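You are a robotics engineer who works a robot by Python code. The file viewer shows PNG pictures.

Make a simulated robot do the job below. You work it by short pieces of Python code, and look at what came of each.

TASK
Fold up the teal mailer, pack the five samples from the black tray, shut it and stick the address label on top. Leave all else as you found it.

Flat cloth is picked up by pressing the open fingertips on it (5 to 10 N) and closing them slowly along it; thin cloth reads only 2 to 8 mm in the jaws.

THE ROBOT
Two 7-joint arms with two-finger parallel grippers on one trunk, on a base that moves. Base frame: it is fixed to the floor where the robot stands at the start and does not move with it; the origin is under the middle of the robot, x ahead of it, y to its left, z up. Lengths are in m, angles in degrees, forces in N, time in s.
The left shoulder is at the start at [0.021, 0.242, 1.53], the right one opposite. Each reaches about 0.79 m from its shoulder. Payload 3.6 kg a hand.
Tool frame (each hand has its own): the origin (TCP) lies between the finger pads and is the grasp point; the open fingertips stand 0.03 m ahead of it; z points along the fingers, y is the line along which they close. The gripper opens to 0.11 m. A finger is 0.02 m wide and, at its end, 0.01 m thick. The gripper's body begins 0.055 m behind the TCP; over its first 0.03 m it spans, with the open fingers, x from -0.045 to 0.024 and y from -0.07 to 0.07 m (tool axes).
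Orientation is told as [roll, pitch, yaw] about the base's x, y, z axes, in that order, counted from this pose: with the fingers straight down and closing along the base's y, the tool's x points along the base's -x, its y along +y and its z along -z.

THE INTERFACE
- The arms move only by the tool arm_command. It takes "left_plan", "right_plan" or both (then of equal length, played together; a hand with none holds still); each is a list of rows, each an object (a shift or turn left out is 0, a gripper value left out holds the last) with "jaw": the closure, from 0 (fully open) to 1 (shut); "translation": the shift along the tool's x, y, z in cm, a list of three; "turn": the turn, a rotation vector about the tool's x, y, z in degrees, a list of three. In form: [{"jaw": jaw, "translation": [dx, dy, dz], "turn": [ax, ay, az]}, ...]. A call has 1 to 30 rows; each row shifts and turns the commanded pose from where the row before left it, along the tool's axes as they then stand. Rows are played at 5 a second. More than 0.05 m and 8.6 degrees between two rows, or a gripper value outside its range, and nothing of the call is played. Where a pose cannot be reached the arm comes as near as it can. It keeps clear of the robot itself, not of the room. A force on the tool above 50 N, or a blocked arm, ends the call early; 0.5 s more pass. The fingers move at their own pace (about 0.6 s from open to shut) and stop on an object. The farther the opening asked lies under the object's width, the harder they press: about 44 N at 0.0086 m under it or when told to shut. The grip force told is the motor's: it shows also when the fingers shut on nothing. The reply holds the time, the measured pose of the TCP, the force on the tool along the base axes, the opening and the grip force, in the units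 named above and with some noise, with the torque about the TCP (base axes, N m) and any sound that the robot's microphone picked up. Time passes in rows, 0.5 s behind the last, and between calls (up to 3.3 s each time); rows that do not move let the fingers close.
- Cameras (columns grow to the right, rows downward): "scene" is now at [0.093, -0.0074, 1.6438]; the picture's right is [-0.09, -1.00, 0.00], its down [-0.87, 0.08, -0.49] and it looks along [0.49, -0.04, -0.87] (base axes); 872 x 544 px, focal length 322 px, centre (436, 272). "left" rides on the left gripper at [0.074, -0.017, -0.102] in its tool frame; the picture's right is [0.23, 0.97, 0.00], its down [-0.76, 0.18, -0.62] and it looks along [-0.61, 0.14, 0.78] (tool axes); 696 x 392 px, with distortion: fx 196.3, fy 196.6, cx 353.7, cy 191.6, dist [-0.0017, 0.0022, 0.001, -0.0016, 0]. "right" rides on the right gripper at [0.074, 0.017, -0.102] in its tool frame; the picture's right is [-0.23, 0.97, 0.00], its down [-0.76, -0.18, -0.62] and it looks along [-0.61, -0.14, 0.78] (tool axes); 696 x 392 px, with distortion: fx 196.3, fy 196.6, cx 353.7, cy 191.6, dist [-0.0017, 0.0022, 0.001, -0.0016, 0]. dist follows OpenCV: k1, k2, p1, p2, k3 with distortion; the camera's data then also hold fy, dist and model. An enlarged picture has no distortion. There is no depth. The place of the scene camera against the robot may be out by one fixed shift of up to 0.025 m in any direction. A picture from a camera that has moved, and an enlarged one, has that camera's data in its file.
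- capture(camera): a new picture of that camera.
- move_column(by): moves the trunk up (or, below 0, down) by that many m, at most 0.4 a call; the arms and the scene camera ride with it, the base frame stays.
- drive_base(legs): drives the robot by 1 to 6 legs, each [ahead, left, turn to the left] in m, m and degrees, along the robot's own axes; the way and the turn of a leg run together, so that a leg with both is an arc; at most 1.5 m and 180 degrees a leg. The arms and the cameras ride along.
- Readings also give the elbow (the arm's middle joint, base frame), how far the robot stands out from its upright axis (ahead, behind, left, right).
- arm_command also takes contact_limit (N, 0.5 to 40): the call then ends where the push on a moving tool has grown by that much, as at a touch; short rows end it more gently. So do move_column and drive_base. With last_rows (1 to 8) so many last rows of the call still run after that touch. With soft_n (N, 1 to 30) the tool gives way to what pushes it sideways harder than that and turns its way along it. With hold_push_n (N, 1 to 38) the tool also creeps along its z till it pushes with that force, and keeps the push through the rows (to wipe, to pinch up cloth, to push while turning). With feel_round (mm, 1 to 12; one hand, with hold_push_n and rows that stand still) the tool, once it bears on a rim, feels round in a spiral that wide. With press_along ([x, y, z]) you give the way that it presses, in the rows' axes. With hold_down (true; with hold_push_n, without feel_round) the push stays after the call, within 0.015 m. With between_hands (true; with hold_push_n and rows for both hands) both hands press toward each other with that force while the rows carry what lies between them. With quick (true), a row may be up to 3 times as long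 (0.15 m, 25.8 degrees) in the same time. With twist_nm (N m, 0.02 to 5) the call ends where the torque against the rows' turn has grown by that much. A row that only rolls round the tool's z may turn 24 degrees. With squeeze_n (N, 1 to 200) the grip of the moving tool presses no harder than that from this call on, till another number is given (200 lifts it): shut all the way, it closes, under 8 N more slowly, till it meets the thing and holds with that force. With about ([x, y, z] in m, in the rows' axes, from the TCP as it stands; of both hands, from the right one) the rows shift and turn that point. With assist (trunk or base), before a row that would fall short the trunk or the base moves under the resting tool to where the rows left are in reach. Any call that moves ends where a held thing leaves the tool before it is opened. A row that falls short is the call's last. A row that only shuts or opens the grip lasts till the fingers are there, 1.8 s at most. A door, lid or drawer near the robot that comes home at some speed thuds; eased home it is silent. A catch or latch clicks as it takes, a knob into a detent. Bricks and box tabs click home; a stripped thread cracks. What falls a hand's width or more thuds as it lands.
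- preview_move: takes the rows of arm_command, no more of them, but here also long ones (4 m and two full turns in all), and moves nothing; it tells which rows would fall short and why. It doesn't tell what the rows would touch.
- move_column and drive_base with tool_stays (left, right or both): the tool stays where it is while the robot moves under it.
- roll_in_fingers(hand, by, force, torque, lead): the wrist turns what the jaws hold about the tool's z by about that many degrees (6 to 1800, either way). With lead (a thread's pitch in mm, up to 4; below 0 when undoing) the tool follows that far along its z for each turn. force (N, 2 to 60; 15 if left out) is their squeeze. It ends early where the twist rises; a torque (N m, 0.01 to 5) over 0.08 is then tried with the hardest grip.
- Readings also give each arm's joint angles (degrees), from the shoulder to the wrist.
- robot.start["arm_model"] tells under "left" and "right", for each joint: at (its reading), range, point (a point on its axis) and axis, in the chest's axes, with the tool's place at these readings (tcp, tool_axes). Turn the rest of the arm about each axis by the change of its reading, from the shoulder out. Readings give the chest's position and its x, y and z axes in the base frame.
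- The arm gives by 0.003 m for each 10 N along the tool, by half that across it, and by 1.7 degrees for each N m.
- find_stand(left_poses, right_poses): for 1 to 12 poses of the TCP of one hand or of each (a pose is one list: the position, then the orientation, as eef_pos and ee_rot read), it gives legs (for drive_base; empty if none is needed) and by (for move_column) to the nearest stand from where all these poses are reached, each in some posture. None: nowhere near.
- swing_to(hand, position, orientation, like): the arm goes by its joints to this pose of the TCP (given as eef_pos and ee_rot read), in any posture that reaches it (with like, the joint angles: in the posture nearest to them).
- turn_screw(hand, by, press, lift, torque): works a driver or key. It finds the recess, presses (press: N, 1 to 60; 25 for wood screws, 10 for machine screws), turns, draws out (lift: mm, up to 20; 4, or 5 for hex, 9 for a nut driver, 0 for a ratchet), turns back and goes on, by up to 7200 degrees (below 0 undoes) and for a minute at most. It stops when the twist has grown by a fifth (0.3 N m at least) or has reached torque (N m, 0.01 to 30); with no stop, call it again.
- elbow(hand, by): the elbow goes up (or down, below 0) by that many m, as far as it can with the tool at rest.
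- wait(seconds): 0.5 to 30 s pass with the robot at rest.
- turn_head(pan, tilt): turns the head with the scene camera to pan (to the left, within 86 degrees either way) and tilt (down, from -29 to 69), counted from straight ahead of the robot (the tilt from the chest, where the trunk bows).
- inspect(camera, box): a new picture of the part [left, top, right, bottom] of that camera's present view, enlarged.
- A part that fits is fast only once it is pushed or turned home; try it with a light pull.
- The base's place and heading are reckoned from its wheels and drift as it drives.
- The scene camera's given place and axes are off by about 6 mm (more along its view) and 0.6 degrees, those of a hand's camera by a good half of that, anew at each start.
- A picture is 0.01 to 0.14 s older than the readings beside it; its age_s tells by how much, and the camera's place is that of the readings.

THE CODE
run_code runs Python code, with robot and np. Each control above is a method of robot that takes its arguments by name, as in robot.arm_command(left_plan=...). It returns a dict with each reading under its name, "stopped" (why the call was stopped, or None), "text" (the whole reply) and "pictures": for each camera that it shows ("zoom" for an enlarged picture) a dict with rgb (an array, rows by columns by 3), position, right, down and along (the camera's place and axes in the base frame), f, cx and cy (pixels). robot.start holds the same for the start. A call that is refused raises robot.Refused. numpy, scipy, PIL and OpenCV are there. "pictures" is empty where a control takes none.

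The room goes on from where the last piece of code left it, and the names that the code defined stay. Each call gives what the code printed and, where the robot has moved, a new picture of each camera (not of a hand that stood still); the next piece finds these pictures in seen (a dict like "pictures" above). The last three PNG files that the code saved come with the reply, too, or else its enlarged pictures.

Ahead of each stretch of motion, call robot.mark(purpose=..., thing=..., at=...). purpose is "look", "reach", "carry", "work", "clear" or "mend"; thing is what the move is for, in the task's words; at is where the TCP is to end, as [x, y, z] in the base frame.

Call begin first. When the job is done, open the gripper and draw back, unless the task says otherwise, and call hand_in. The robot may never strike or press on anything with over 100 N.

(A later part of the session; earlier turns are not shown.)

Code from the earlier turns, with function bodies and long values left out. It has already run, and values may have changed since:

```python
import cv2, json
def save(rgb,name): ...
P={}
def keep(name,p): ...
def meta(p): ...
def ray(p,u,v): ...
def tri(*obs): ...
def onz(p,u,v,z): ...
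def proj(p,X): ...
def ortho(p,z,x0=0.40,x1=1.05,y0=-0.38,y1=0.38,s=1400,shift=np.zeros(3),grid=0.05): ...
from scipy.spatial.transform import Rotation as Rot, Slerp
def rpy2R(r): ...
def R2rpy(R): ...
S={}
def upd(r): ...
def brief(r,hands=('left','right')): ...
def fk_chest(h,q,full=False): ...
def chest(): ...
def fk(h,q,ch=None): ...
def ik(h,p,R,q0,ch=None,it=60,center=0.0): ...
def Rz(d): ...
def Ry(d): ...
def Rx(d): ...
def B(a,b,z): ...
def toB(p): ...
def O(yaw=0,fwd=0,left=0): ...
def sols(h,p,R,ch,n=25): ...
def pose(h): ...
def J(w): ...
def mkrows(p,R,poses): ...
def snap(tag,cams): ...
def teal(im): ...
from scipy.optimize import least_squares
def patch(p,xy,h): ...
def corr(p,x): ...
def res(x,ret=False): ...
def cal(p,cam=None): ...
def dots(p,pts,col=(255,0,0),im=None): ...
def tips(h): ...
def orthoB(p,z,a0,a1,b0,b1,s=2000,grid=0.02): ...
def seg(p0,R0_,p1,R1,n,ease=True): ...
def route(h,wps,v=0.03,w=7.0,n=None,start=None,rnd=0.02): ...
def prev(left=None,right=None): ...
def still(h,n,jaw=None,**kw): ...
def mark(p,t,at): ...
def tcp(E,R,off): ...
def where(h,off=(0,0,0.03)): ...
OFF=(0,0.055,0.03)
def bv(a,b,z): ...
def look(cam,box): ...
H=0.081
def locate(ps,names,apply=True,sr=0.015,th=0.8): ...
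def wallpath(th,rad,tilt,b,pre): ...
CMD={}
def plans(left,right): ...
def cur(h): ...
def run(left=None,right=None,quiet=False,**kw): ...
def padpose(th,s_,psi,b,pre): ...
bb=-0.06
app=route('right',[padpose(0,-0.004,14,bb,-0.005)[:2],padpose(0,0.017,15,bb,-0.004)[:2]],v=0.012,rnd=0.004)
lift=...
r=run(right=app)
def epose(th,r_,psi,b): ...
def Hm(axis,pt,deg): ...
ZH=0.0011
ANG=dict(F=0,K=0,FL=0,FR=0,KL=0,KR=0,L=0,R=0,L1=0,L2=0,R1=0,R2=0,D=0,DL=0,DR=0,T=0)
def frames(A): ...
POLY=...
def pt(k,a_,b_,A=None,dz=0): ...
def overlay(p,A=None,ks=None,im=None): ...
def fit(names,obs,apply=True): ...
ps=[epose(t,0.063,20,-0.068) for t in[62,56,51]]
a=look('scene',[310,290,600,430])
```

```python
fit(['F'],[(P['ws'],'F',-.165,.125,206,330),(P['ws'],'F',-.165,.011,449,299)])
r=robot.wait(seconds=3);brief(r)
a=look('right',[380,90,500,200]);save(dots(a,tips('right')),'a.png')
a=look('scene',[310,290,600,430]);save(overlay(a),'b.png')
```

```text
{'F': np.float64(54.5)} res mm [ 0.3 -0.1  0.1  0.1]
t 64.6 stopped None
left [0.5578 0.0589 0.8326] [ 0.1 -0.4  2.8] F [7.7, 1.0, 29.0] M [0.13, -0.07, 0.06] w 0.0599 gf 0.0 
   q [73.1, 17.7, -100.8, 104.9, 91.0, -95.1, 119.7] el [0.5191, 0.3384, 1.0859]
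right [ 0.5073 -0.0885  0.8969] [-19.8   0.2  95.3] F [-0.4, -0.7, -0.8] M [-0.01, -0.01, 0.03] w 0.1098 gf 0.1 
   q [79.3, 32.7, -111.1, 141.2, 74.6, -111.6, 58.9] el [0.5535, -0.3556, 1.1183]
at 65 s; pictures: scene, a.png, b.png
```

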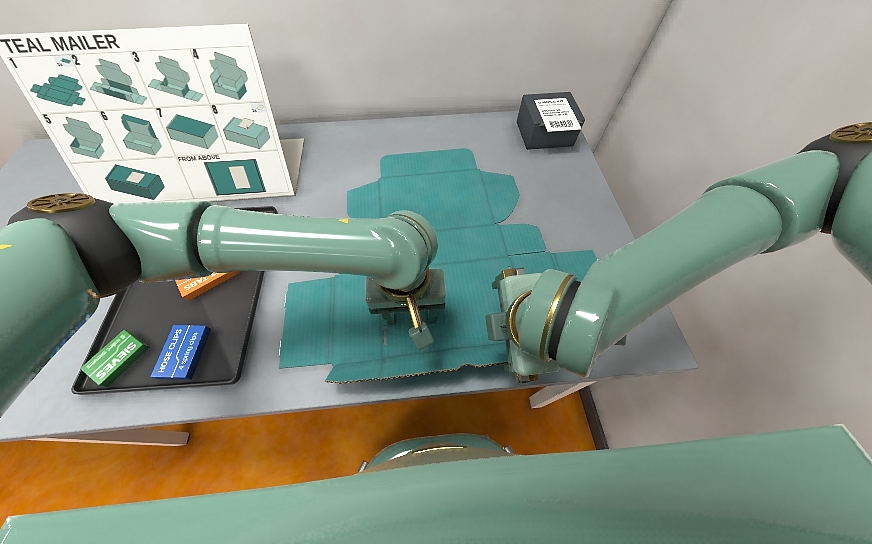

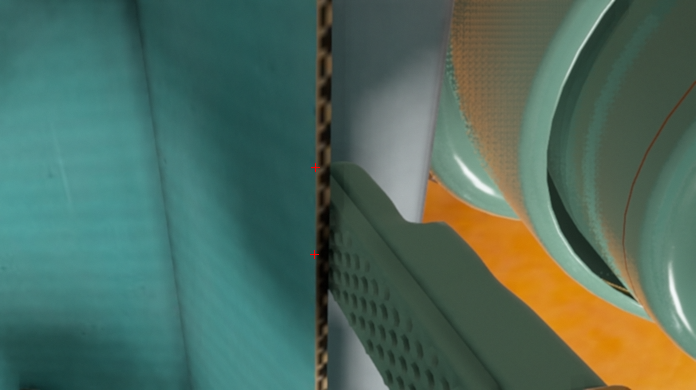

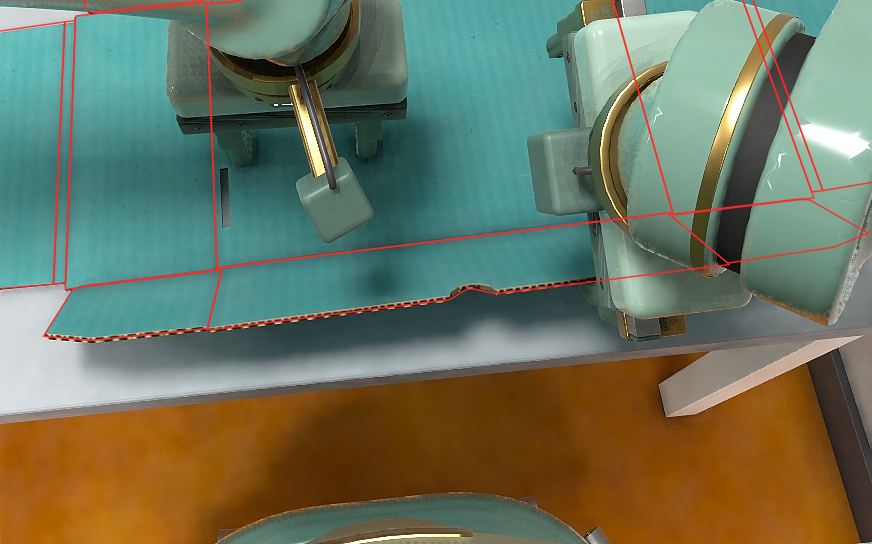

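```python
ps=[padpose(t,0.017,20,-0.068,0) for t in[47,40,34,30]]
prev(right=ps)
mark('work','front wall',ps[-1][0])
run(right=ps+[ps[-1]]*2);print(where('right',OFF))
a=look('scene',[310,290,600,430]);P['ws']=a;save(a['rgb'],'a.png')
CMD['left']=None
p,R=pose('left')
mark('reach','teal mailer base (hold down)',B(.028,.075,.0325))
# the stored press and drag are taken back first, so the fingers leave the card without scraping
ps=route('left',[(p+bv(.004,0,.014),R),(B(.028,.075,.03+.014+.008),O()),(B(.028,.075,.03+.005+.008),O())],v=0.015,rnd=0.006)
run(left=ps);print(where('left'))
```

```text
preview: every row is in reach
t 65.9 stopped None
right [ 0.4846 -0.0893  0.8727] [-19.8   0.2  95.3] F [0.0, -0.3, -0.4] M [-0.01, 0.02, 0.02] w 0.1098 gf 0.0 
   q [74.6, 31.2, -114.9, 141.2, 68.9, -113.7, 62.9] el [0.5463, -0.3514, 1.0976]
  >> right joints allow a turn about the tool's z of: [120.0, -260.0]
[-0.1491 -0.0672  0.0255]
t 67.4 stopped None
left [0.602  0.0649 0.833 ] [0.1 0.5 5.2] F [-0.7, 0.7, 2.1] M [-0.08, 0.0, -0.02] w 0.0603 gf 0.6 
   q [74.0, 16.8, -98.2, 95.8, 94.7, -93.8, 112.5] el [0.5263, 0.3344, 1.0931]
  >> left joints allow a turn about the tool's z of: [280.0, -60.0]
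[0.0237 0.0754 0.0027]
at 67 s; pictures: scene, right, left, a.png
```

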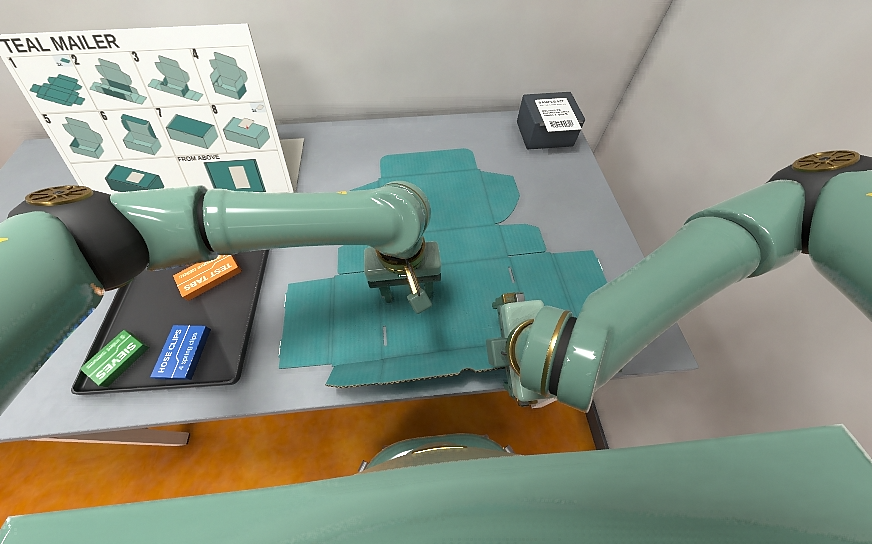

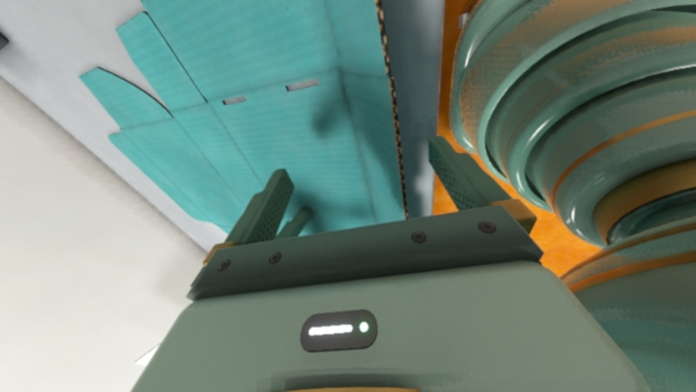

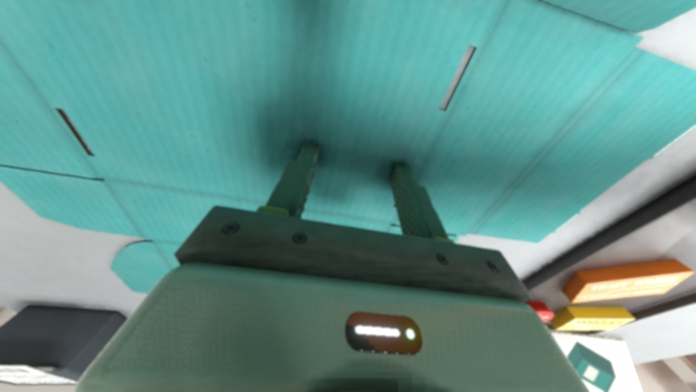

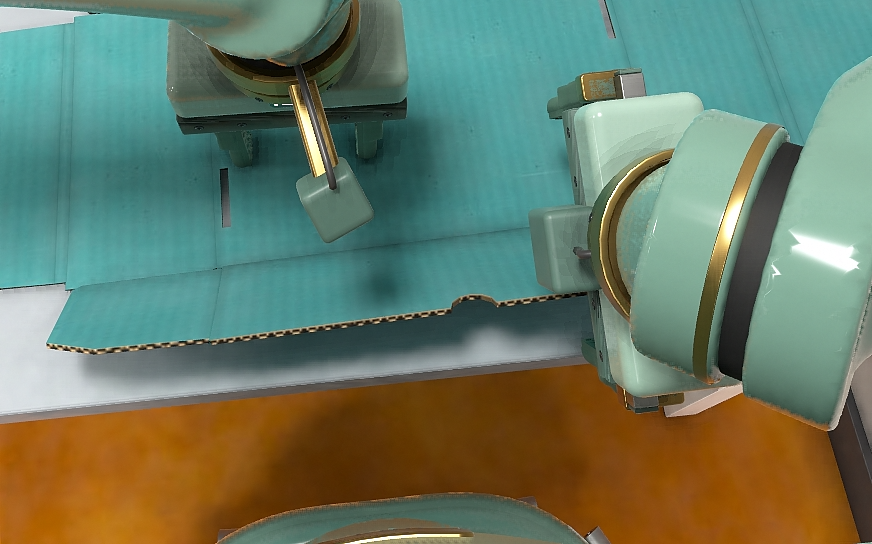

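```python
fit(['F'],[(P['ws'],'F',-.165,.125,209,341),(P['ws'],'F',-.165,.011,451,311)])
mark('work','teal mailer base (hold down)',B(.025,.075,.0325))
still('left',4,hold_push_n=22,hold_down=True);CMD['left']=None
a=look('scene',[270,220,620,430]);locate([a],['sLf','sLb','tLb','tLf','tRb','jBL'],sr=0.01)
ps=[padpose(t,0.017,20,b,0.001) for t,b in zip([36,45,54,63,70],[-.069,-.07,-.072,-.074,-.076])]+[epose(t,0.063,tl,-0.078) for t,tl in zip([79,88,97,106,115,124,133,141,147,151,152],[20,20,19,18,17,16,15,15,15,15,15])]
prev(right=ps)
mark('work','front wall',ps[-1][0])
run(right=ps+[ps[-1]]*3);print(where('right',OFF),S['left_force'])
a=look('scene',[310,260,600,400]);save(a['rgb'],'a.png');P['w150']=a
ps=[epose(t,0.063,tl,-0.078) for t,tl in zip([146,136,125,114,103,92,82,73,66],[15,15,16,17,18,19,20,20,20])]
run(right=ps+[ps[-1]]*2);print(where('right',OFF))
a=look('scene',[310,260,600,400]);save(a['rgb'],'b.png');P['ws']=a
```

```text
{'F': np.float64(50.4)} res mm [-0.5  0.2 -0.4 -0.1]
t 68.4 stopped None
left [0.6019 0.0649 0.8326] [0.  0.3 5.2] F [-4.7, 4.8, 24.6] M [0.07, 0.09, -0.03] w 0.0599 gf 0.0 
   q [73.8, 16.7, -98.1, 95.5, 94.3, -93.6, 112.2] el [0.5276, 0.3329, 1.0908]
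  >> left joints allow a turn about the tool's z of: [280.0, -60.0]
   sLf 0.99 [-1.  0.]
   tLb 1.0 [-2.  -0.5]
   tLf 1.0 [-1.5 -1. ]
   tRb 1.0 [0.5 2. ]
   jBL 1.0 [-2.  0.]
shift mm [-0.7 -0. ] turn 0.25
preview: every row is in reach
t 72.3 stopped None
right [ 0.6055 -0.0869  0.881 ] [-14.1  -0.2  95.6] F [-3.2, -1.8, 12.7] M [-0.1, 0.74, 0.02] w 0.1098 gf 0.0 
   q [80.4, 36.0, -102.9, 120.8, 80.0, -92.8, 27.8] el [0.5469, -0.3718, 1.1347]
  >> right joints allow a turn about the tool's z of: [150.0, -210.0]
[-0.0326 -0.076   0.0382] [-0.9, 3.4, 22.3]
t 75.3 stopped None
right [ 0.5215 -0.0971  0.9048] [-20.2   0.2  95.7] F [-0.9, 0.1, 0.8] M [0.0, 0.01, 0.04] w 0.1098 gf 0.1 
   q [81.0, 35.8, -109.5, 141.2, 75.0, -108.8, 53.9] el [0.5485, -0.3739, 1.1324]
  >> right joints allow a turn about the tool's z of: [120.0, -240.0]
[-0.1124 -0.0783  0.0574]
at 75 s; pictures: scene, right, a.png, b.png
```

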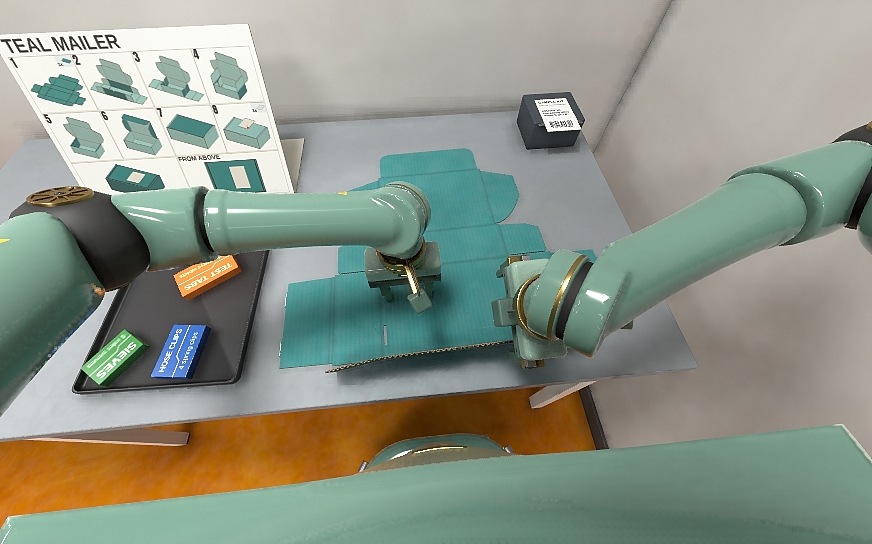

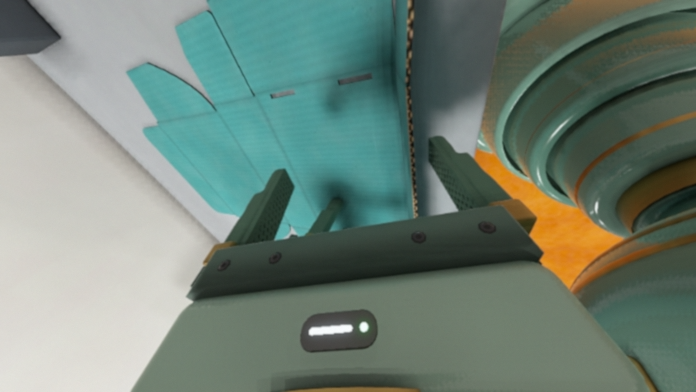

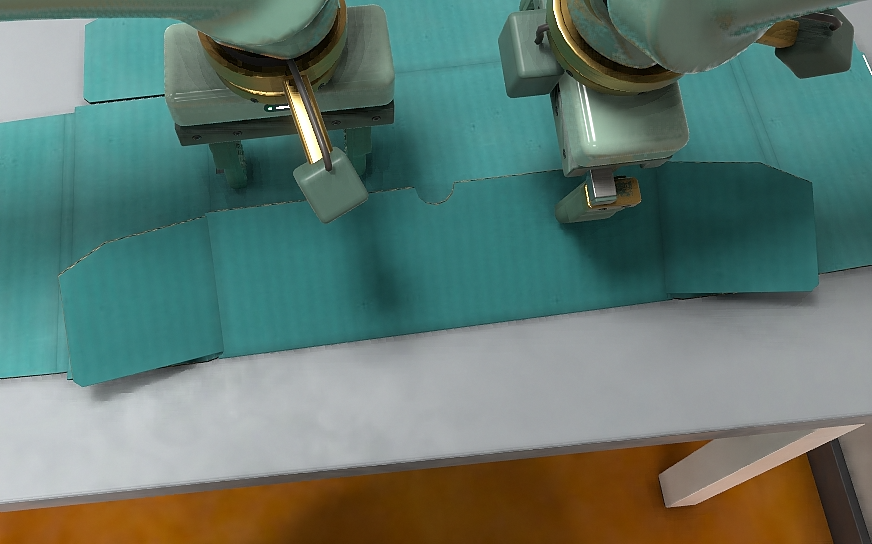

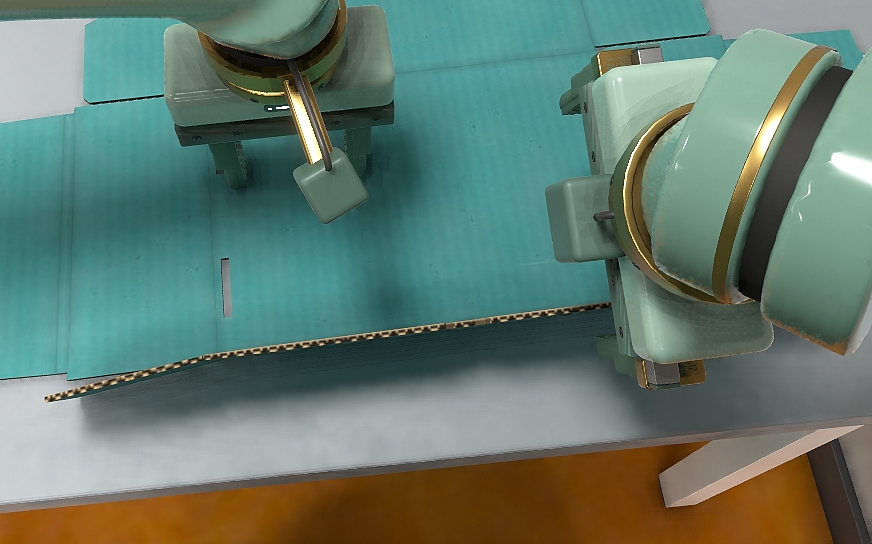

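```python
ANG.update(F=145,FL=-10,FR=-10)
fit(['F','FL','FR'],[(P['w150'],'F',-.165,.125,207,213),(P['w150'],'F',-.165,.011,415,187),(P['w150'],'FL',-.148,.2045,59,275),(P['w150'],'FL',-.091,.2045,74,381),(P['w150'],'FR',-.148,-.2045,811,183),(P['w150'],'FR',-.091,-.2045,818,286)])
save(overlay(P['w150']),'a.png')
ANG.update(F=80)
fit(['F','FL'],[(P['ws'],'F',-.165,.125,198,358),(P['ws'],'F',-.165,.011,445,326),(P['ws'],'FL',-.148,.2045,45,400)])
a=look('scene',[320,335,420,395]);save(a['rgb'],'b.png')
a=look('right',[250,0,500,140]);save(a['rgb'],'c.png')
```

```text
{'F': np.float64(145.7), 'FL': np.float64(-23.1), 'FR': np.float64(-19.3)} res mm [-0.6 -0.5 -0.3  0.5 -0.4 -0.7 -0.7  1.1  0.6 -0.7  0.7 -0.3]
{'F': np.float64(75.4), 'FL': np.float64(-7.4)} res mm [ 2.1 -0.5 -0.7  0.3 -1.3  0.2]
at 75 s; pictures: a.png, b.png, c.png
```

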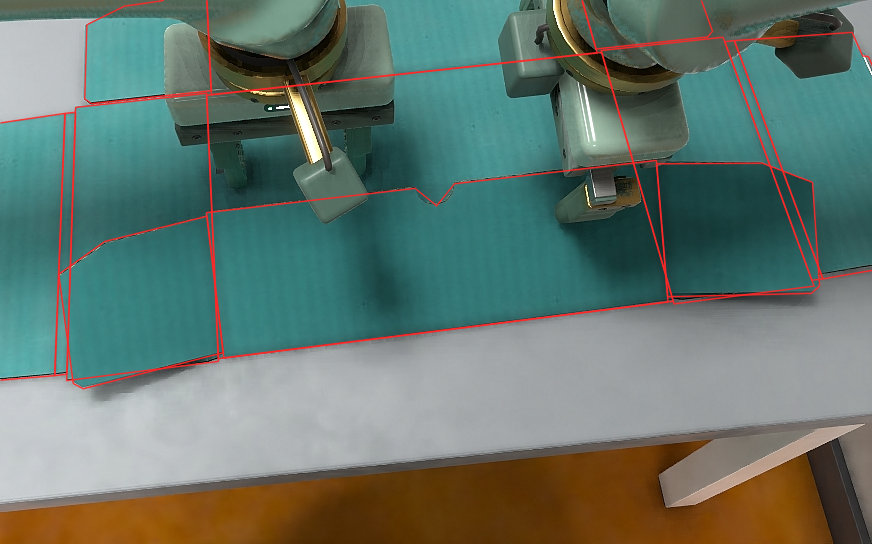

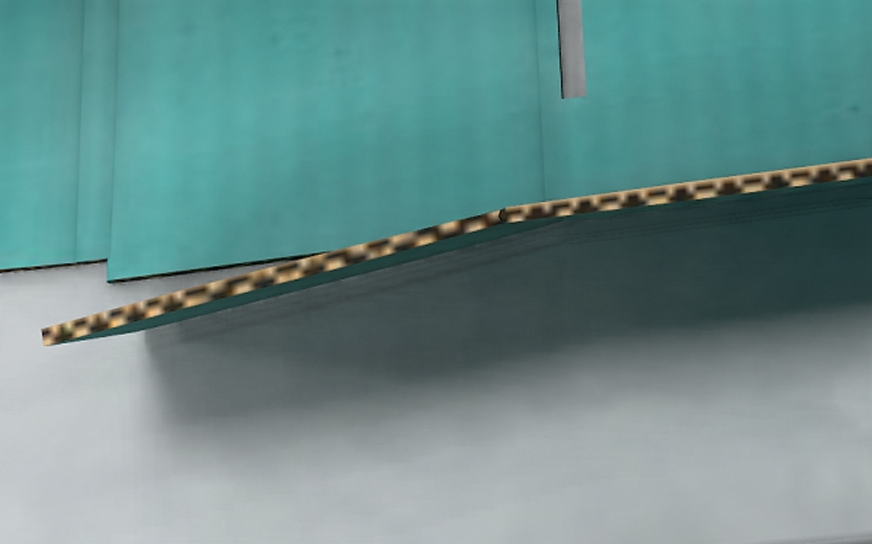

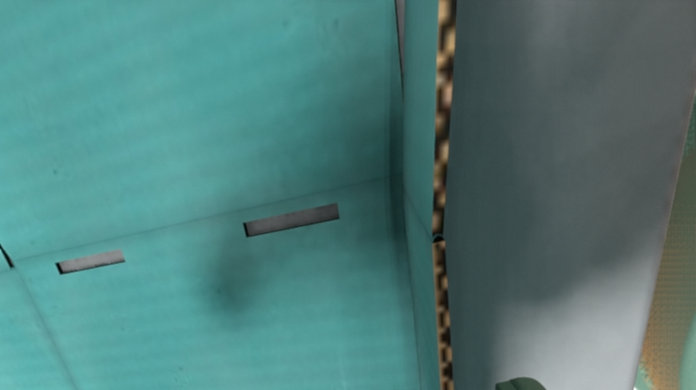

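```python
ANG.update(F=75.4,FL=-7.4,FR=-5)
def front_ear(sg,th,inc=28,wt=0.034):
    "returns pose(far pad u, far pad n, near pad n, tip height) for the front ear on side sg"
    t=np.radians(th);w_=bv(-np.cos(t),0,np.sin(t));n_=bv(np.sin(t),0,np.cos(t));u_=bv(0,sg,0);o=B(-.084,sg*.125,ZH)
    q=np.radians(inc);z=-w_*np.cos(q)-u_*np.sin(q);xx=u_*np.cos(q)-w_*np.sin(q);R=np.array([xx,np.cross(z,xx),z]).T
    def f(u,nf,nn,w=wt): return [o+u_*u+n_*(nf+nn)/2+w_*w-z*0.03,R,J(nf-nn)]
    def at(phi,rho,nn=None):
        a_=np.radians(phi);m=np.array([np.sin(a_),-np.cos(a_)]);c=rho*np.array([np.cos(a_),np.sin(a_)])+0.0012*m
        cu=0.01*np.cos(q);cs=np.array([[-cu,0],[cu,0],[-cu,0.009],[cu,0.009]]);k=cs[np.argmin(cs@m+1e-6*cs[:,0])] if phi>5 else np.array([-cu,0.011])
        u,nf=c-k;return f(u,nf,min(-0.012,nf-0.012) if nn is None else nn)
    return f,at
f,at=front_ear(-1,75.4)
st=f(0.058,-0.034,-0.046)
sweep=[at(ph,0.05) for ph in[-8,4,16,28,40,52,64,76,88,100,112]]+[at(ph,rho,nn) for ph,rho,nn in[(124,.052,-.009),(135,.054,-.006),(145,.056,-.003),(154,.058,-.0015),(161,.06,-.0012),(167,.06,-.0012)]]
print([round(0.11*(1-q[2]),4) for q in sweep])
p,R=cur('right')
app=route('right',[(p+bv(0,-.03,.025),R),(f(0.05,-0.03,-0.05,0.07)[0],st[1],st[2]),st],v=0.03)
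prev(right=app);prev(right=(app[::3]+[st]+sweep))
q=S['right_joint angles']
for x_ in[app[len(app)//2],st,sweep[5],sweep[-1]]:
    q,e=ik('right',x_[0],x_[1],q,center=0.3);print(q.round(0),round(e,4))
```

```text
[0.012, 0.012, 0.0156, 0.0254, 0.0342, 0.0417, 0.0474, 0.0512, 0.0529, 0.0614, 0.0588, 0.0528, 0.045, 0.0361, 0.028, 0.0219, 0.0159]
preview: right hand would fall short: row 2, 3, 4, 5, 6 (row 2: joint 4 at its end (1 is at the shoulder); short by 0.018 m and 1.0 degrees; another posture of the arm reaches the last pose; with assist the robot looks for a place from which the rows are in reach)
preview: right hand would fall short: row 2, 3, 4, 5, 6, 7, 8 (row 2: joint 4 at its end (1 is at the shoulder); short by 0.066 m and 13.0 degrees; another posture of the arm reaches the last pose; with assist the robot looks for a place from which the rows are in reach)
[ 30.  80. -66. 144.  56. -63.  -2.] 0.0452
[ 12.  84. -58. 138.  55. -37. -25.] 0.0001
[ 18.  76. -52. 135.  69. -50. -27.] 0.0001
[ 23.  57. -57. 138.  60. -71.  -7.] 0.0001
at 75 s; pictures: scene
```

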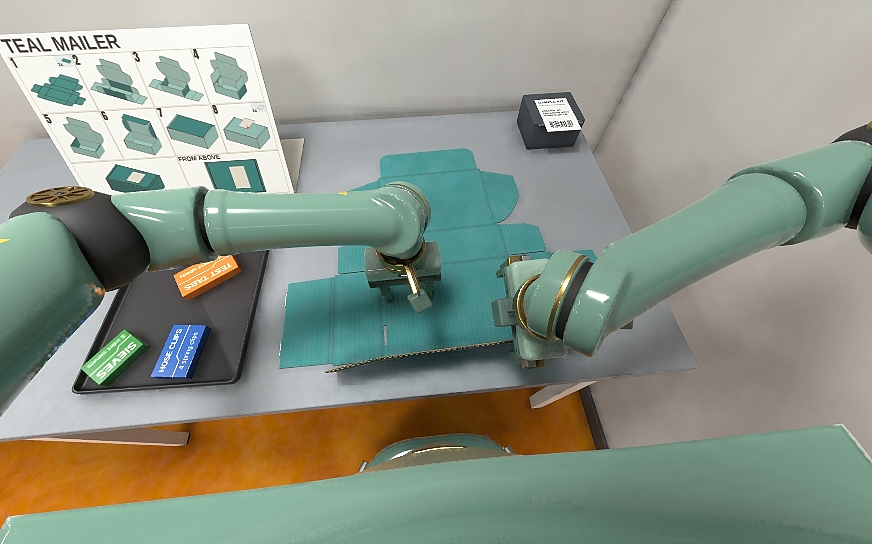

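```python
c,C=chest()
def track(h,ps,ch=None,center=0.15,every=3):
    q=np.array(S[h+'_joint angles'],float);out=[]
    for i,x_ in enumerate(ps):
        q,e=ik(h,x_[0],x_[1],q,ch,it=20,center=center);el=fk(h,q,ch)[2][3]
        if i%every==0 or i==len(ps)-1: print(i,q.round(0),round(e,4),el.round(2))
for dz,inc in[(0.08,0),(0.08,15)]:
    ch=(c+np.array([-0.025,0,dz]),Rz(3.9)@Ry(3))
    f,at=front_ear(-1,75.4,inc);st=f(0.058,-0.034,-0.046)
    app=route('right',[(p+bv(0,-.03,.025),R),(f(0.05,-0.03,-0.05,0.07)[0],st[1],st[2]),st],v=0.03)
    print(dz,inc);track('right',app+[at(ph,0.05) for ph in[0,30,60,90,120,150]],ch)
```

```text
0.08 0
0 [  61.   41. -102.  130.   60. -100.   36.] 0.0001 [ 0.48 -0.4   1.16]
3 [  40.   53.  -85.  136.   55. -101.   23.] 0.0001 [ 0.4  -0.45  1.13]
6 [ 22.  60. -74. 134.  45. -90.  12.] 0.0001 [ 0.34 -0.48  1.13]
9 [ 21.  55. -66. 127.  51. -90.   4.] 0.0 [ 0.34 -0.46  1.11]
12 [  25.   42.  -67.  123.   54. -104.   12.] 0.0 [ 0.37 -0.41  1.07]
13 [  24.   39.  -69.  123.   53. -107.   15.] 0.0001 [ 0.37 -0.4   1.06]
0.08 15
0 [  61.   41. -102.  130.   60. -100.   36.] 0.0001 [ 0.48 -0.4   1.16]
3 [ 38.  59. -82. 136.  51. -85.  14.] 0.0001 [ 0.38 -0.47  1.15]
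6 [ 18.  69. -70. 131.  44. -58.  -7.] 0.0 [ 0.32 -0.51  1.17]
9 [ 18.  64. -62. 124.  53. -61. -15.] 0.0 [ 0.33 -0.49  1.15]
12 [ 20.  51. -61. 124.  53. -76.  -7.] 0.0 [ 0.35 -0.45  1.09]
13 [ 19.  48. -62. 124.  51. -79.  -4.] 0.0 [ 0.34 -0.44  1.08]
at 75 s; pictures: none, as the robot has not moved
```

```python
f,at=front_ear(-1,75.4,0);st=f(0.058,-0.034,-0.046)
mark('reach','right front ear',st[0])
r=robot.move_column(by=0.08,tool_stays='both');brief(r);print(S['chest position'],S['chest axes'],[l for l in r['text'].split('\n') if 'pressing' in l])
CMD['right']=None
p,R=cur('right')
app=route('right',[(p+bv(0,-.02,.025),R),(f(0.04,-0.03,-0.042,0.085)[0],st[1],st[2]),st],v=0.03)
sweep=[at(ph,0.05) for ph in[-8,4,16,28,40,52,64,76,88,100,112]]+[at(ph,rho,nn) for ph,rho,nn in[(124,.052,-.009),(135,.054,-.006),(145,.056,-.003),(154,.058,-.0015),(161,.06,-.0012),(167,.06,-.0012)]]
r=prev(right=app+sweep)
if 'every row' in r['text']: run(right=app)
a=look('scene',[400,280,640,420]);save(overlay(a),'a.png')
```

```text
t 77.0 stopped None
left [0.6022 0.0645 0.8326] [0.  0.2 5.3] F [-2.0, 6.0, 25.0] M [0.08, -0.01, 0.04] w 0.0599 gf 0.1 
   q [62.7, 12.0, -99.3, 78.6, 85.8, -83.3, 99.5] el [0.4904, 0.3083, 1.1319]
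right [ 0.5217 -0.097   0.9043] [-20.2   0.2  95.7] F [-0.6, -0.9, -0.2] M [-0.02, 0.05, 0.02] w 0.1098 gf 0.1 
   q [69.6, 34.7, -114.1, 127.5, 58.7, -95.5, 44.1] el [0.5154, -0.3737, 1.1748]
[0.2238, 0.01, 1.2992] [[0.9956, 0.0664, -0.0653], [-0.0666, 0.9978, -0.0004], [0.0652, 0.0048, 0.9979]] ['left_still pressing with: 22']
preview: every row is in reach
t 79.0 stopped None
right [ 0.467  -0.2072  0.8525] [-14.4  -0.3  96. ] F [-0.1, 0.2, -0.2] M [-0.02, -0.03, 0.01] w 0.0122 gf 0.0 
   q [64.3, 55.1, -123.6, 130.5, 39.7, -77.1, 31.6] el [0.4441, -0.4609, 1.1843]
  >> right joints allow a turn about the tool's z of: [160.0, -220.0]
at 79 s; pictures: scene, right, a.png
```

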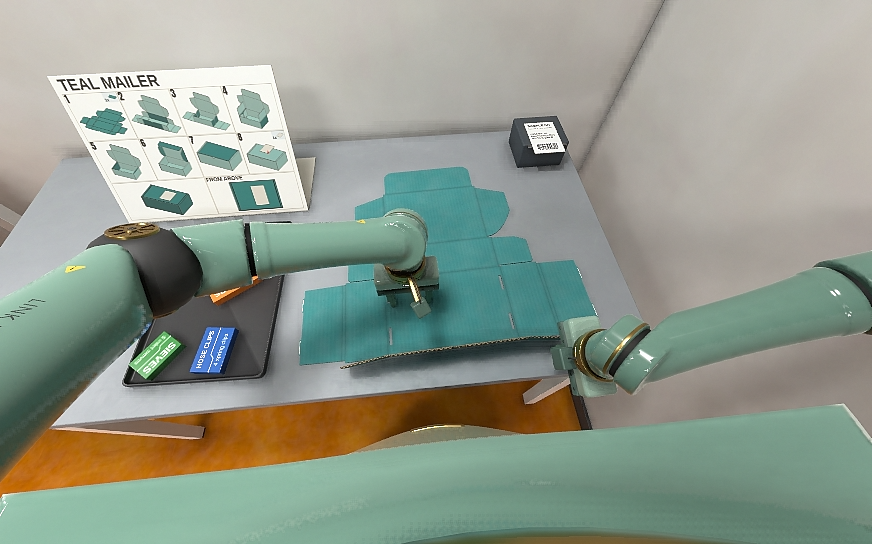

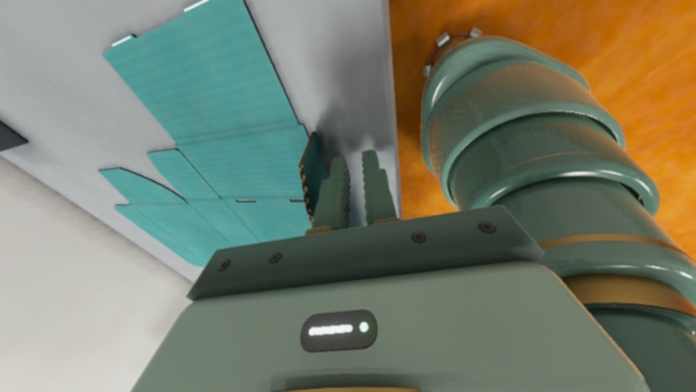

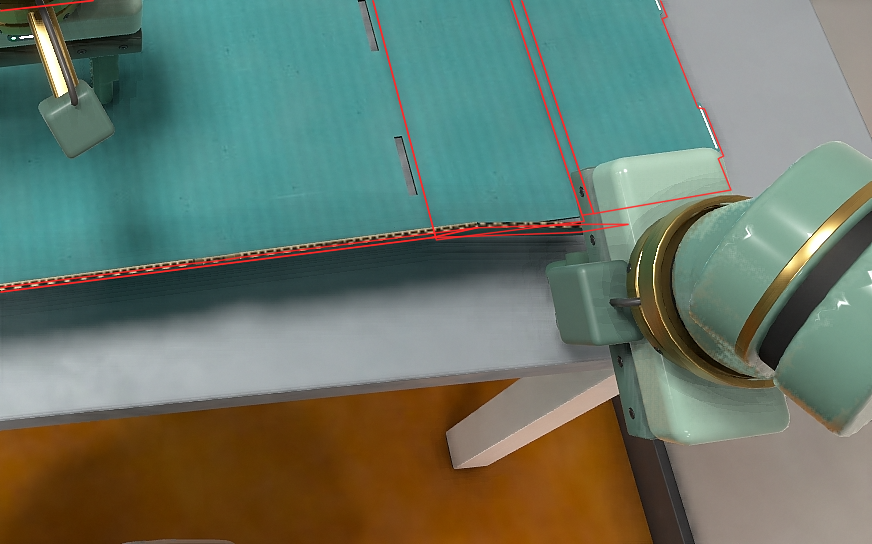

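```python
mark('work','right front ear',sweep[-1][0])
run(right=sweep+[sweep[-1]]*3)
a=look('right',[250,90,480,240]);save(a['rgb'],'a.png');P['e1']=a
a=look('scene',[400,280,640,420]);save(a['rgb'],'b.png');P['e2']=a
r=robot.wait(seconds=6);brief(r,['right'])
```

```text
t 83.1 stopped None
right [ 0.5002 -0.097   0.8656] [-14.8  -0.3  95.5] F [-0.2, 0.8, 0.0] M [0.02, 0.0, 0.02] w 0.016 gf 0.6 
   q [66.1, 33.4, -116.5, 122.9, 56.7, -89.1, 41.7] el [0.5101, -0.364, 1.1537]
  >> right joints allow a turn about the tool's z of: [210.0, -230.0]
t 89.1 stopped None
right [ 0.5002 -0.0973  0.8657] [-14.8  -0.3  95.5] F [0.3, 0.0, -0.1] M [-0.03, 0.0, -0.01] w 0.016 gf 0.5 
   q [66.1, 33.4, -116.6, 122.9, 56.7, -89.2, 41.7] el [0.5073, -0.3679, 1.157]
at 89 s; pictures: scene, right, a.png, b.png
```

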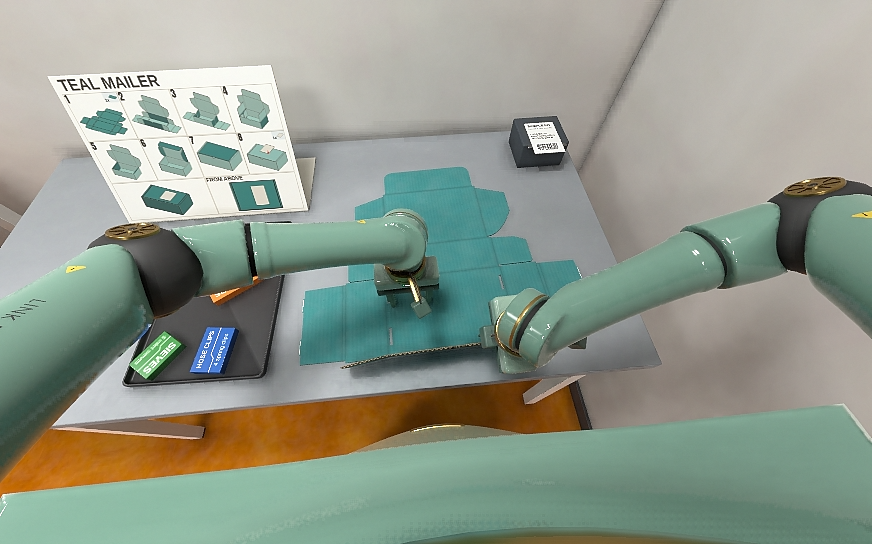

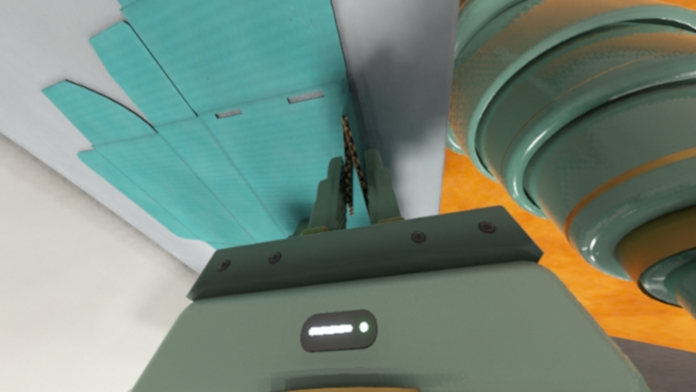

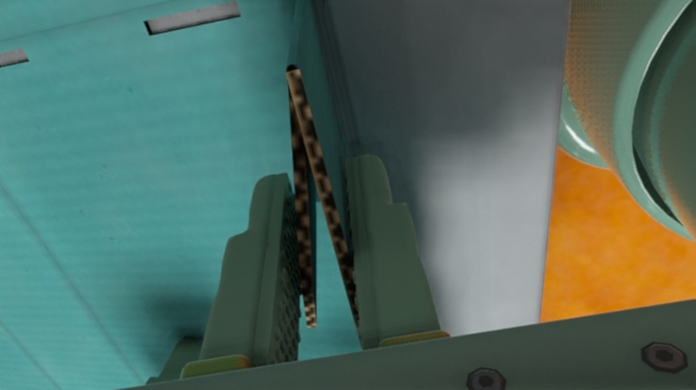

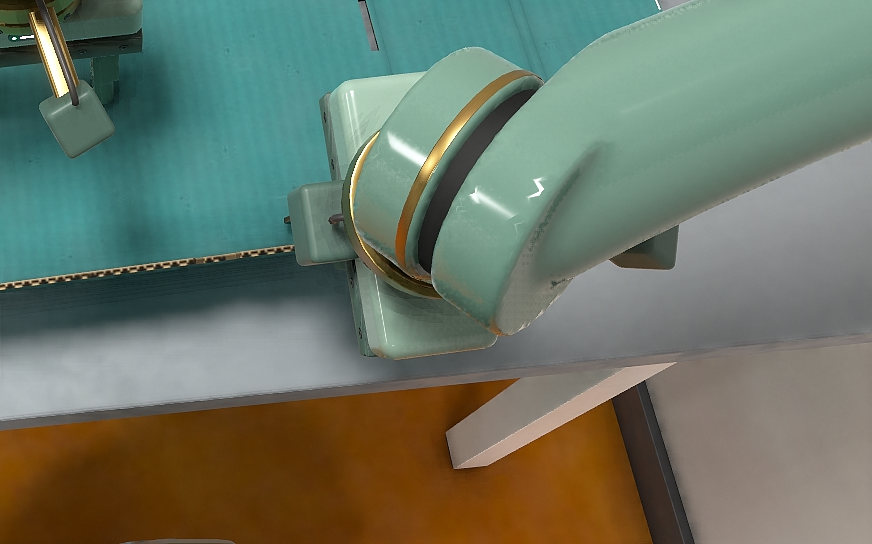

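```python
back=[at(ph,rho,nn) for ph,rho,nn in[(155,.058,-.003),(138,.055,-.008),(120,.052,-.012),(102,.05,-.012)]]
Rb=O(0,0,2.5);OB=(0,-0.055,0.03)
e0=at(92,0.05);e0[0]=e0[0]+bv(-.002,-.004,.025)
go=route('right',[(e0[0],e0[1],e0[2]),(B(-.04,-.15,.135),O(60,8,2),0.0),(tcp(B(.11,-.209,.035),Rb,OB),Rb),(tcp(B(.12,-.209,.004),Rb,OB),Rb)],start=back[-1][:2],v=0.035)
r=prev(right=back+go)
mark('reach','right back ear',go[-1][0])
run(right=back+go);print(where('right',OB))
a=look('scene',[430,230,640,380]);save(a['rgb'],'a.png');P['e2']=a
a=look('right',[200,80,400,230]);save(dots(a,tips('right')),'b.png')
```

```text
preview: every row is in reach
t 94.0 stopped None
right [ 0.7199 -0.1522  0.8364] [2.5 0.1 5.5] F [-0.2, -0.6, -0.2] M [0.0, -0.04, 0.02] w 0.1102 gf 0.1 
   q [68.3, 26.3, -100.0, 64.4, 98.7, -70.4, 59.9] el [0.5285, -0.324, 1.1677]
  >> right joints allow a turn about the tool's z of: [110.0, -230.0]
[ 0.1206 -0.2061  0.0037]
at 94 s; pictures: scene, right, a.png, b.png
```

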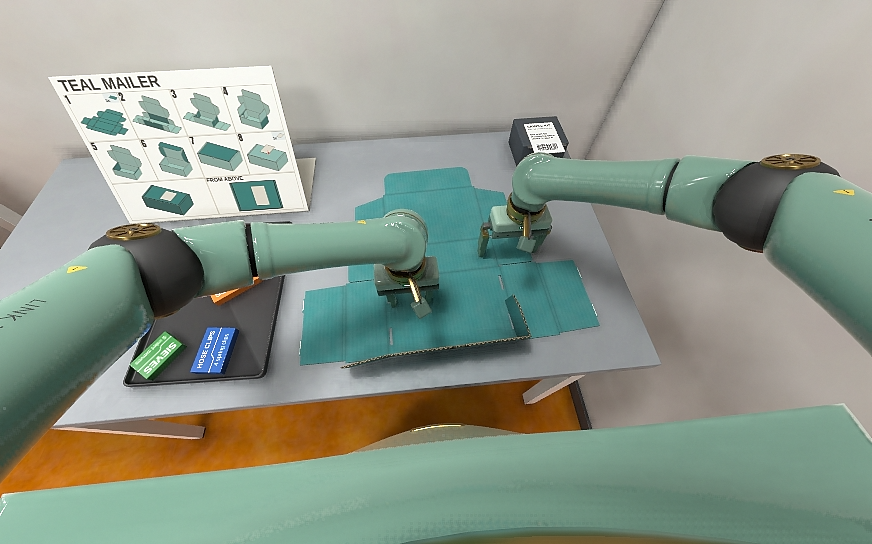

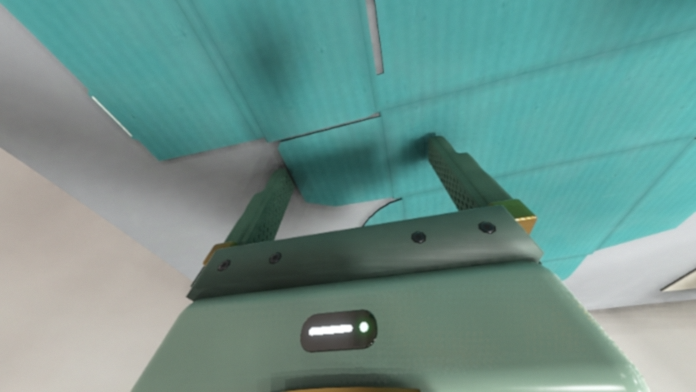

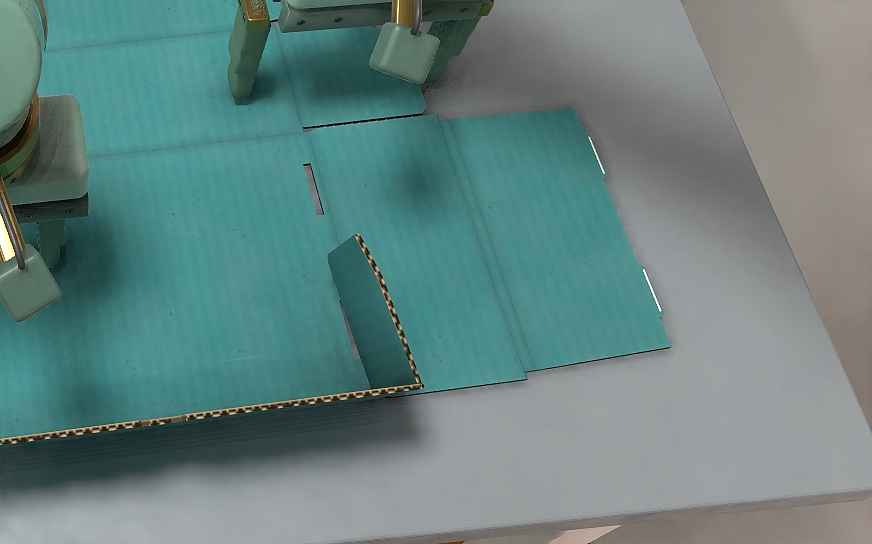

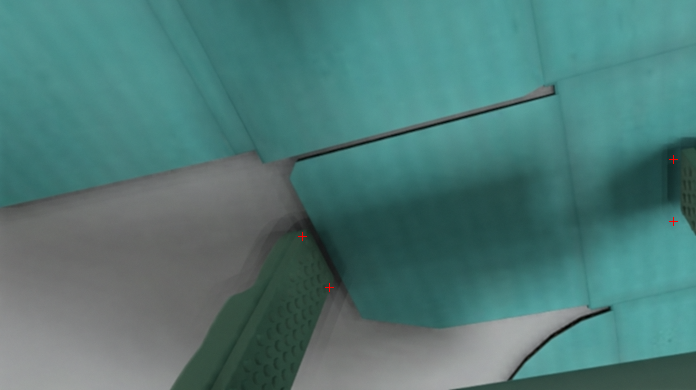

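```python
MR={}
for h,sg in(('left',1),('right',-1)):
    r_=np.array([sg*0.2274,0.9738,0]);d_=np.array([-0.7617,sg*0.177,-0.62325]);r_/=np.linalg.norm(r_);d_-=r_*(r_@d_);d_/=np.linalg.norm(d_)
    MR[h]=(np.array([r_,d_,np.cross(r_,d_)]).T,np.array([0.0739,-sg*0.0172,-0.102]))
def exact(h):
    q=robot.capture(camera=h)['pictures'][h];M=np.array([q['right'],q['down'],q['along']]).T
    U,_,Vt=np.linalg.svd(M@MR[h][0].T);R=U@Vt;return q['position']-R@MR[h][1],R
def where(h,off=(0,0,0.03)):
    p,R=exact(h);return toB(p+R@np.array(off)).round(4)
def cur(h): return CMD.get(h) or exact(h)
def tips(h):
    p,R=exact(h);w=S[h+'_grip_width']/2
    return [p+R@np.array([sx*0.01,sy*w,0.03]) for sx in(-1,1) for sy in(-1,1)]
for h in('left','right'): p,R=exact(h);print(h,p.round(4),R2rpy(R).round(2),pose(h)[0],S[h+'_ee_rot'])
print(where('right',OB),where('left'))
ANG['FR']=90
fit(['F','FR'],[(P['e2'],'F',-.165,-.125,422,385),(P['e2'],'F',-.165,-.011,186,418),(P['e2'],'FR',-.148,-.2045,357,235),(P['e2'],'FR',-.091,-.2045,329,255)])
a=look('right',[200,80,400,230]);save(dots(a,tips('right'),im=overlay(a)),'b.png')
```

```text
left [0.6025 0.0628 0.8321] [0.05 0.18 5.29] [0.6028 0.0639 0.832 ] [0.0, 0.2, 5.4]
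right [ 0.7188 -0.15    0.8363] [2.58 0.13 5.66] [ 0.7199 -0.1522  0.8364] [2.5, 0.1, 5.5]
[ 0.1199 -0.2037  0.0035] [0.0251 0.0731 0.0018]
{'F': np.float64(76.7), 'FR': np.float64(98.2)} res mm [-0.2  0.8 -1.1 -0.7 -0.   0.3  0.6  1.8]
at 94 s; pictures: b.png
```

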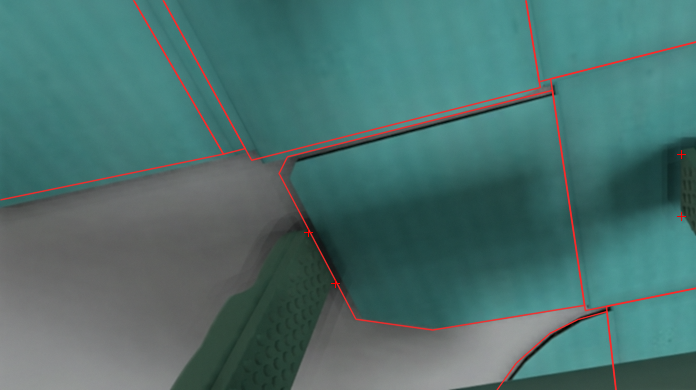

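```python
def touch(h,d=0.007,lim=3,side=(0,0)):
    p,R=cur(h);n=int(round(d/0.001))
    r=robot.arm_command(**{h+'_plan':mkrows(p,R,seg(p,R,p+bv(side[0],side[1],-d),R,n,False))},contact_limit=lim);upd(r);CMD[h]=None
    print('touch:',r['stopped'] and r['stopped'][:30],where(h),S[h+'_force']);return r
def edge_lift(h,sg,Lr,angs,rolls,P_=5,gap=0.003,nhold=4,tilts=None):
    "outer pad of hand h (on side sg) presses on a panel's edge and lifts it along its arc of radius Lr; rolls about the pad's far corner"
    p,R=exact(h);CMD[h]=(p,R);piv=np.array([-0.01,sg*S[h+'_grip_width']/2,0.03]);E=p+R@piv;n_=R@np.array([0,1,0])
    E1=E+bv(0,-sg*gap,-0.0009);ps=[[E+bv(0,-sg*gap/2,-0.0009)-R@piv,R,None]]+[[E1-R@piv,R,None]]*nhold
    for i,(t,ro) in enumerate(zip(np.radians(angs),rolls)):
        Rn=Rot.from_rotvec(-n_*np.radians(ro)).as_matrix()@R
        ps.append([E1+bv(0,-sg*Lr*(1-np.cos(t)),0.0009+Lr*np.sin(t))-Rn@piv,Rn,None])
    return run(**{h:ps},hold_push_n=P_,press_along=[float(v) for v in R.T@bv(0,-sg,0)],hold_down=True)
mark('reach','right back ear edge',tcp(B(.12,-.205,0),Rb,OB))
r=touch('right',side=(0,-0.002))
if r['stopped']:
    mark('work','right back ear',tcp(B(.12,-.185,.05),Rb,OB))
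    edge_lift('right',-1,0.0795,[0,0.8,2,4,7,10,14,18,22,26,30,34,38,40],[0,0,0,0,0,0,2,5,9,13,17,20,22,22])
    print(where('right',OB))
a=look('right',[200,80,400,230]);save(a['rgb'],'a.png')
a=look('scene',[450,200,590,300]);save(a['rgb'],'b.png')
```

```text
touch: stopped in row 7 (right hand): [ 0.1234 -0.1523  0.0031] [0.3, -0.1, -0.8]
t 100.0 stopped None
right [ 0.7065 -0.1275  0.8787] [  2.8 -22.    4.8] F [0.1, -0.4, -0.2] M [0.0, -0.01, -0.03] w 0.1102 gf 0.0 
   q [69.1, 35.6, -101.4, 92.5, 62.4, -64.8, 91.0] el [0.515, -0.3731, 1.1788]
  >> right joints allow a turn about the tool's z of: [90.0, -280.0]
[ 0.1218 -0.1796  0.0493]
at 100 s; pictures: scene, right, a.png, b.png
```

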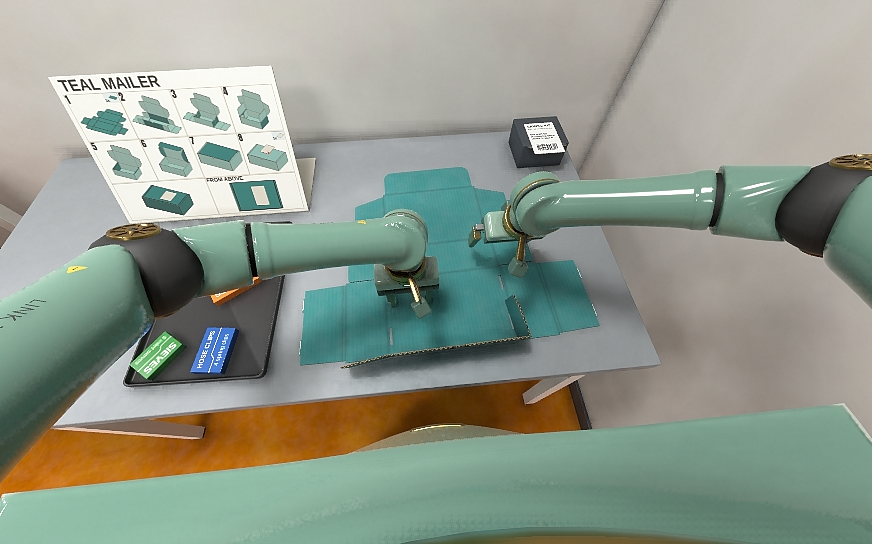

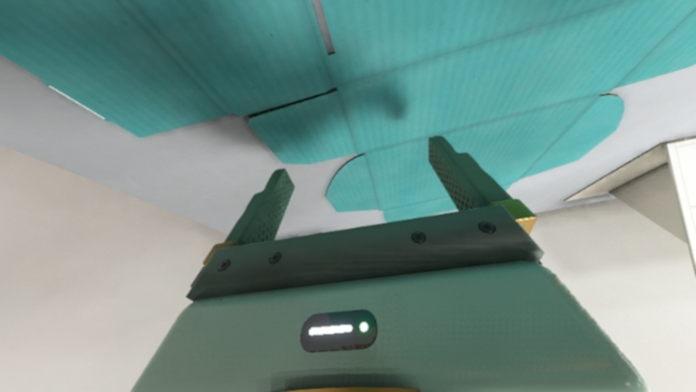

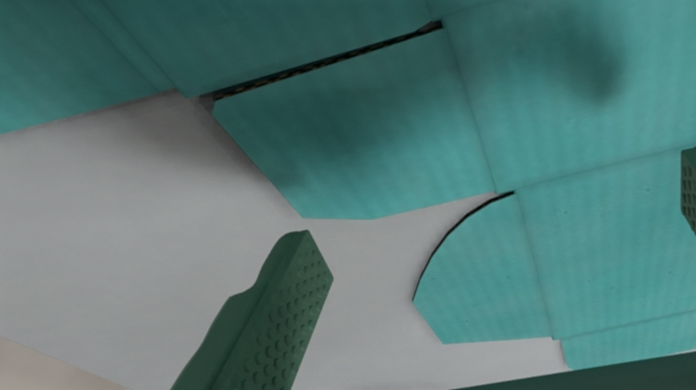

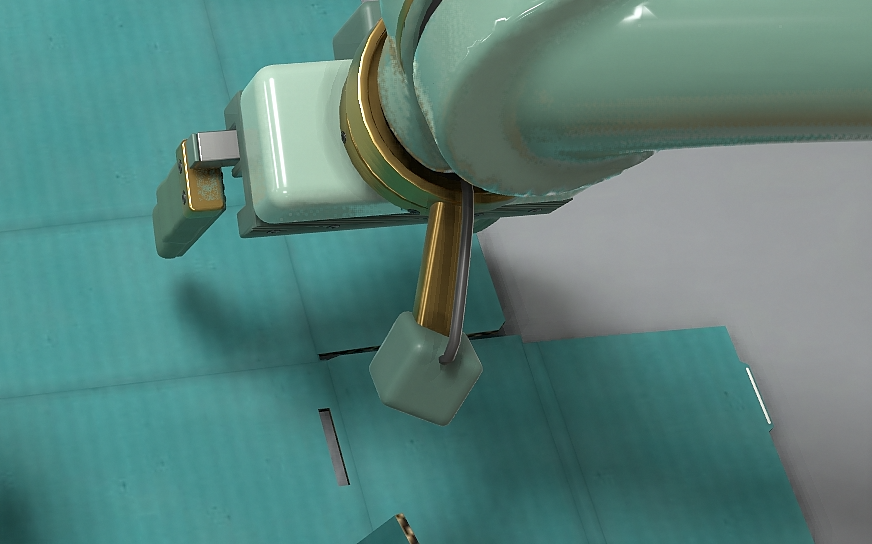

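```python
a=look('right',[200,80,400,230]);b=look('scene',[490,240,550,280])
def fit(names,obs,apply=True):
    "obs: (picture,panel,a,b,u,v[,dz])"
    def f(xx):
        A=dict(ANG);A.update(zip(names,xx));out=[]
        for o in obs:
            X=B(*pt(o[1],o[2],o[3],A,o[6] if len(o)>6 else 0));out+=list((proj(o[0],X)-o[4:6])/o[0]['f']*np.linalg.norm(X-o[0]['position'])*1000)
        return np.array(out)
    s_=least_squares(f,[ANG[n] for n in names]);print({n:round(float(v),1) for n,v in zip(names,s_.x)},'res mm',s_.fun.round(1))
    if apply: ANG.update(zip(names,s_.x))
fit(['KR'],[(a,'KR',.091,-.2045,213,110,.0011),(a,'KR',.148,-.2045,302,217,.0011),(a,'KR',.16,-.18,375,218,.0011),(a,'KR',.163,-.125,494,191,.0011),(a,'KR',.087,-.125,441,27,.0011),(a,'R',.0855,-.21,186,97,.0011)])
save(overlay(a),'a.png');save(b['rgb'],'b.png');save(overlay(b),'c.png')
```

```text
{'KR': 2.2} res mm [-2.7 -0.5 -0.7  0.  -2.7  0.4  0.6 -0.9  1.3 -2.1 -2.8 -1.7]
at 100 s; pictures: a.png, b.png, c.png
```

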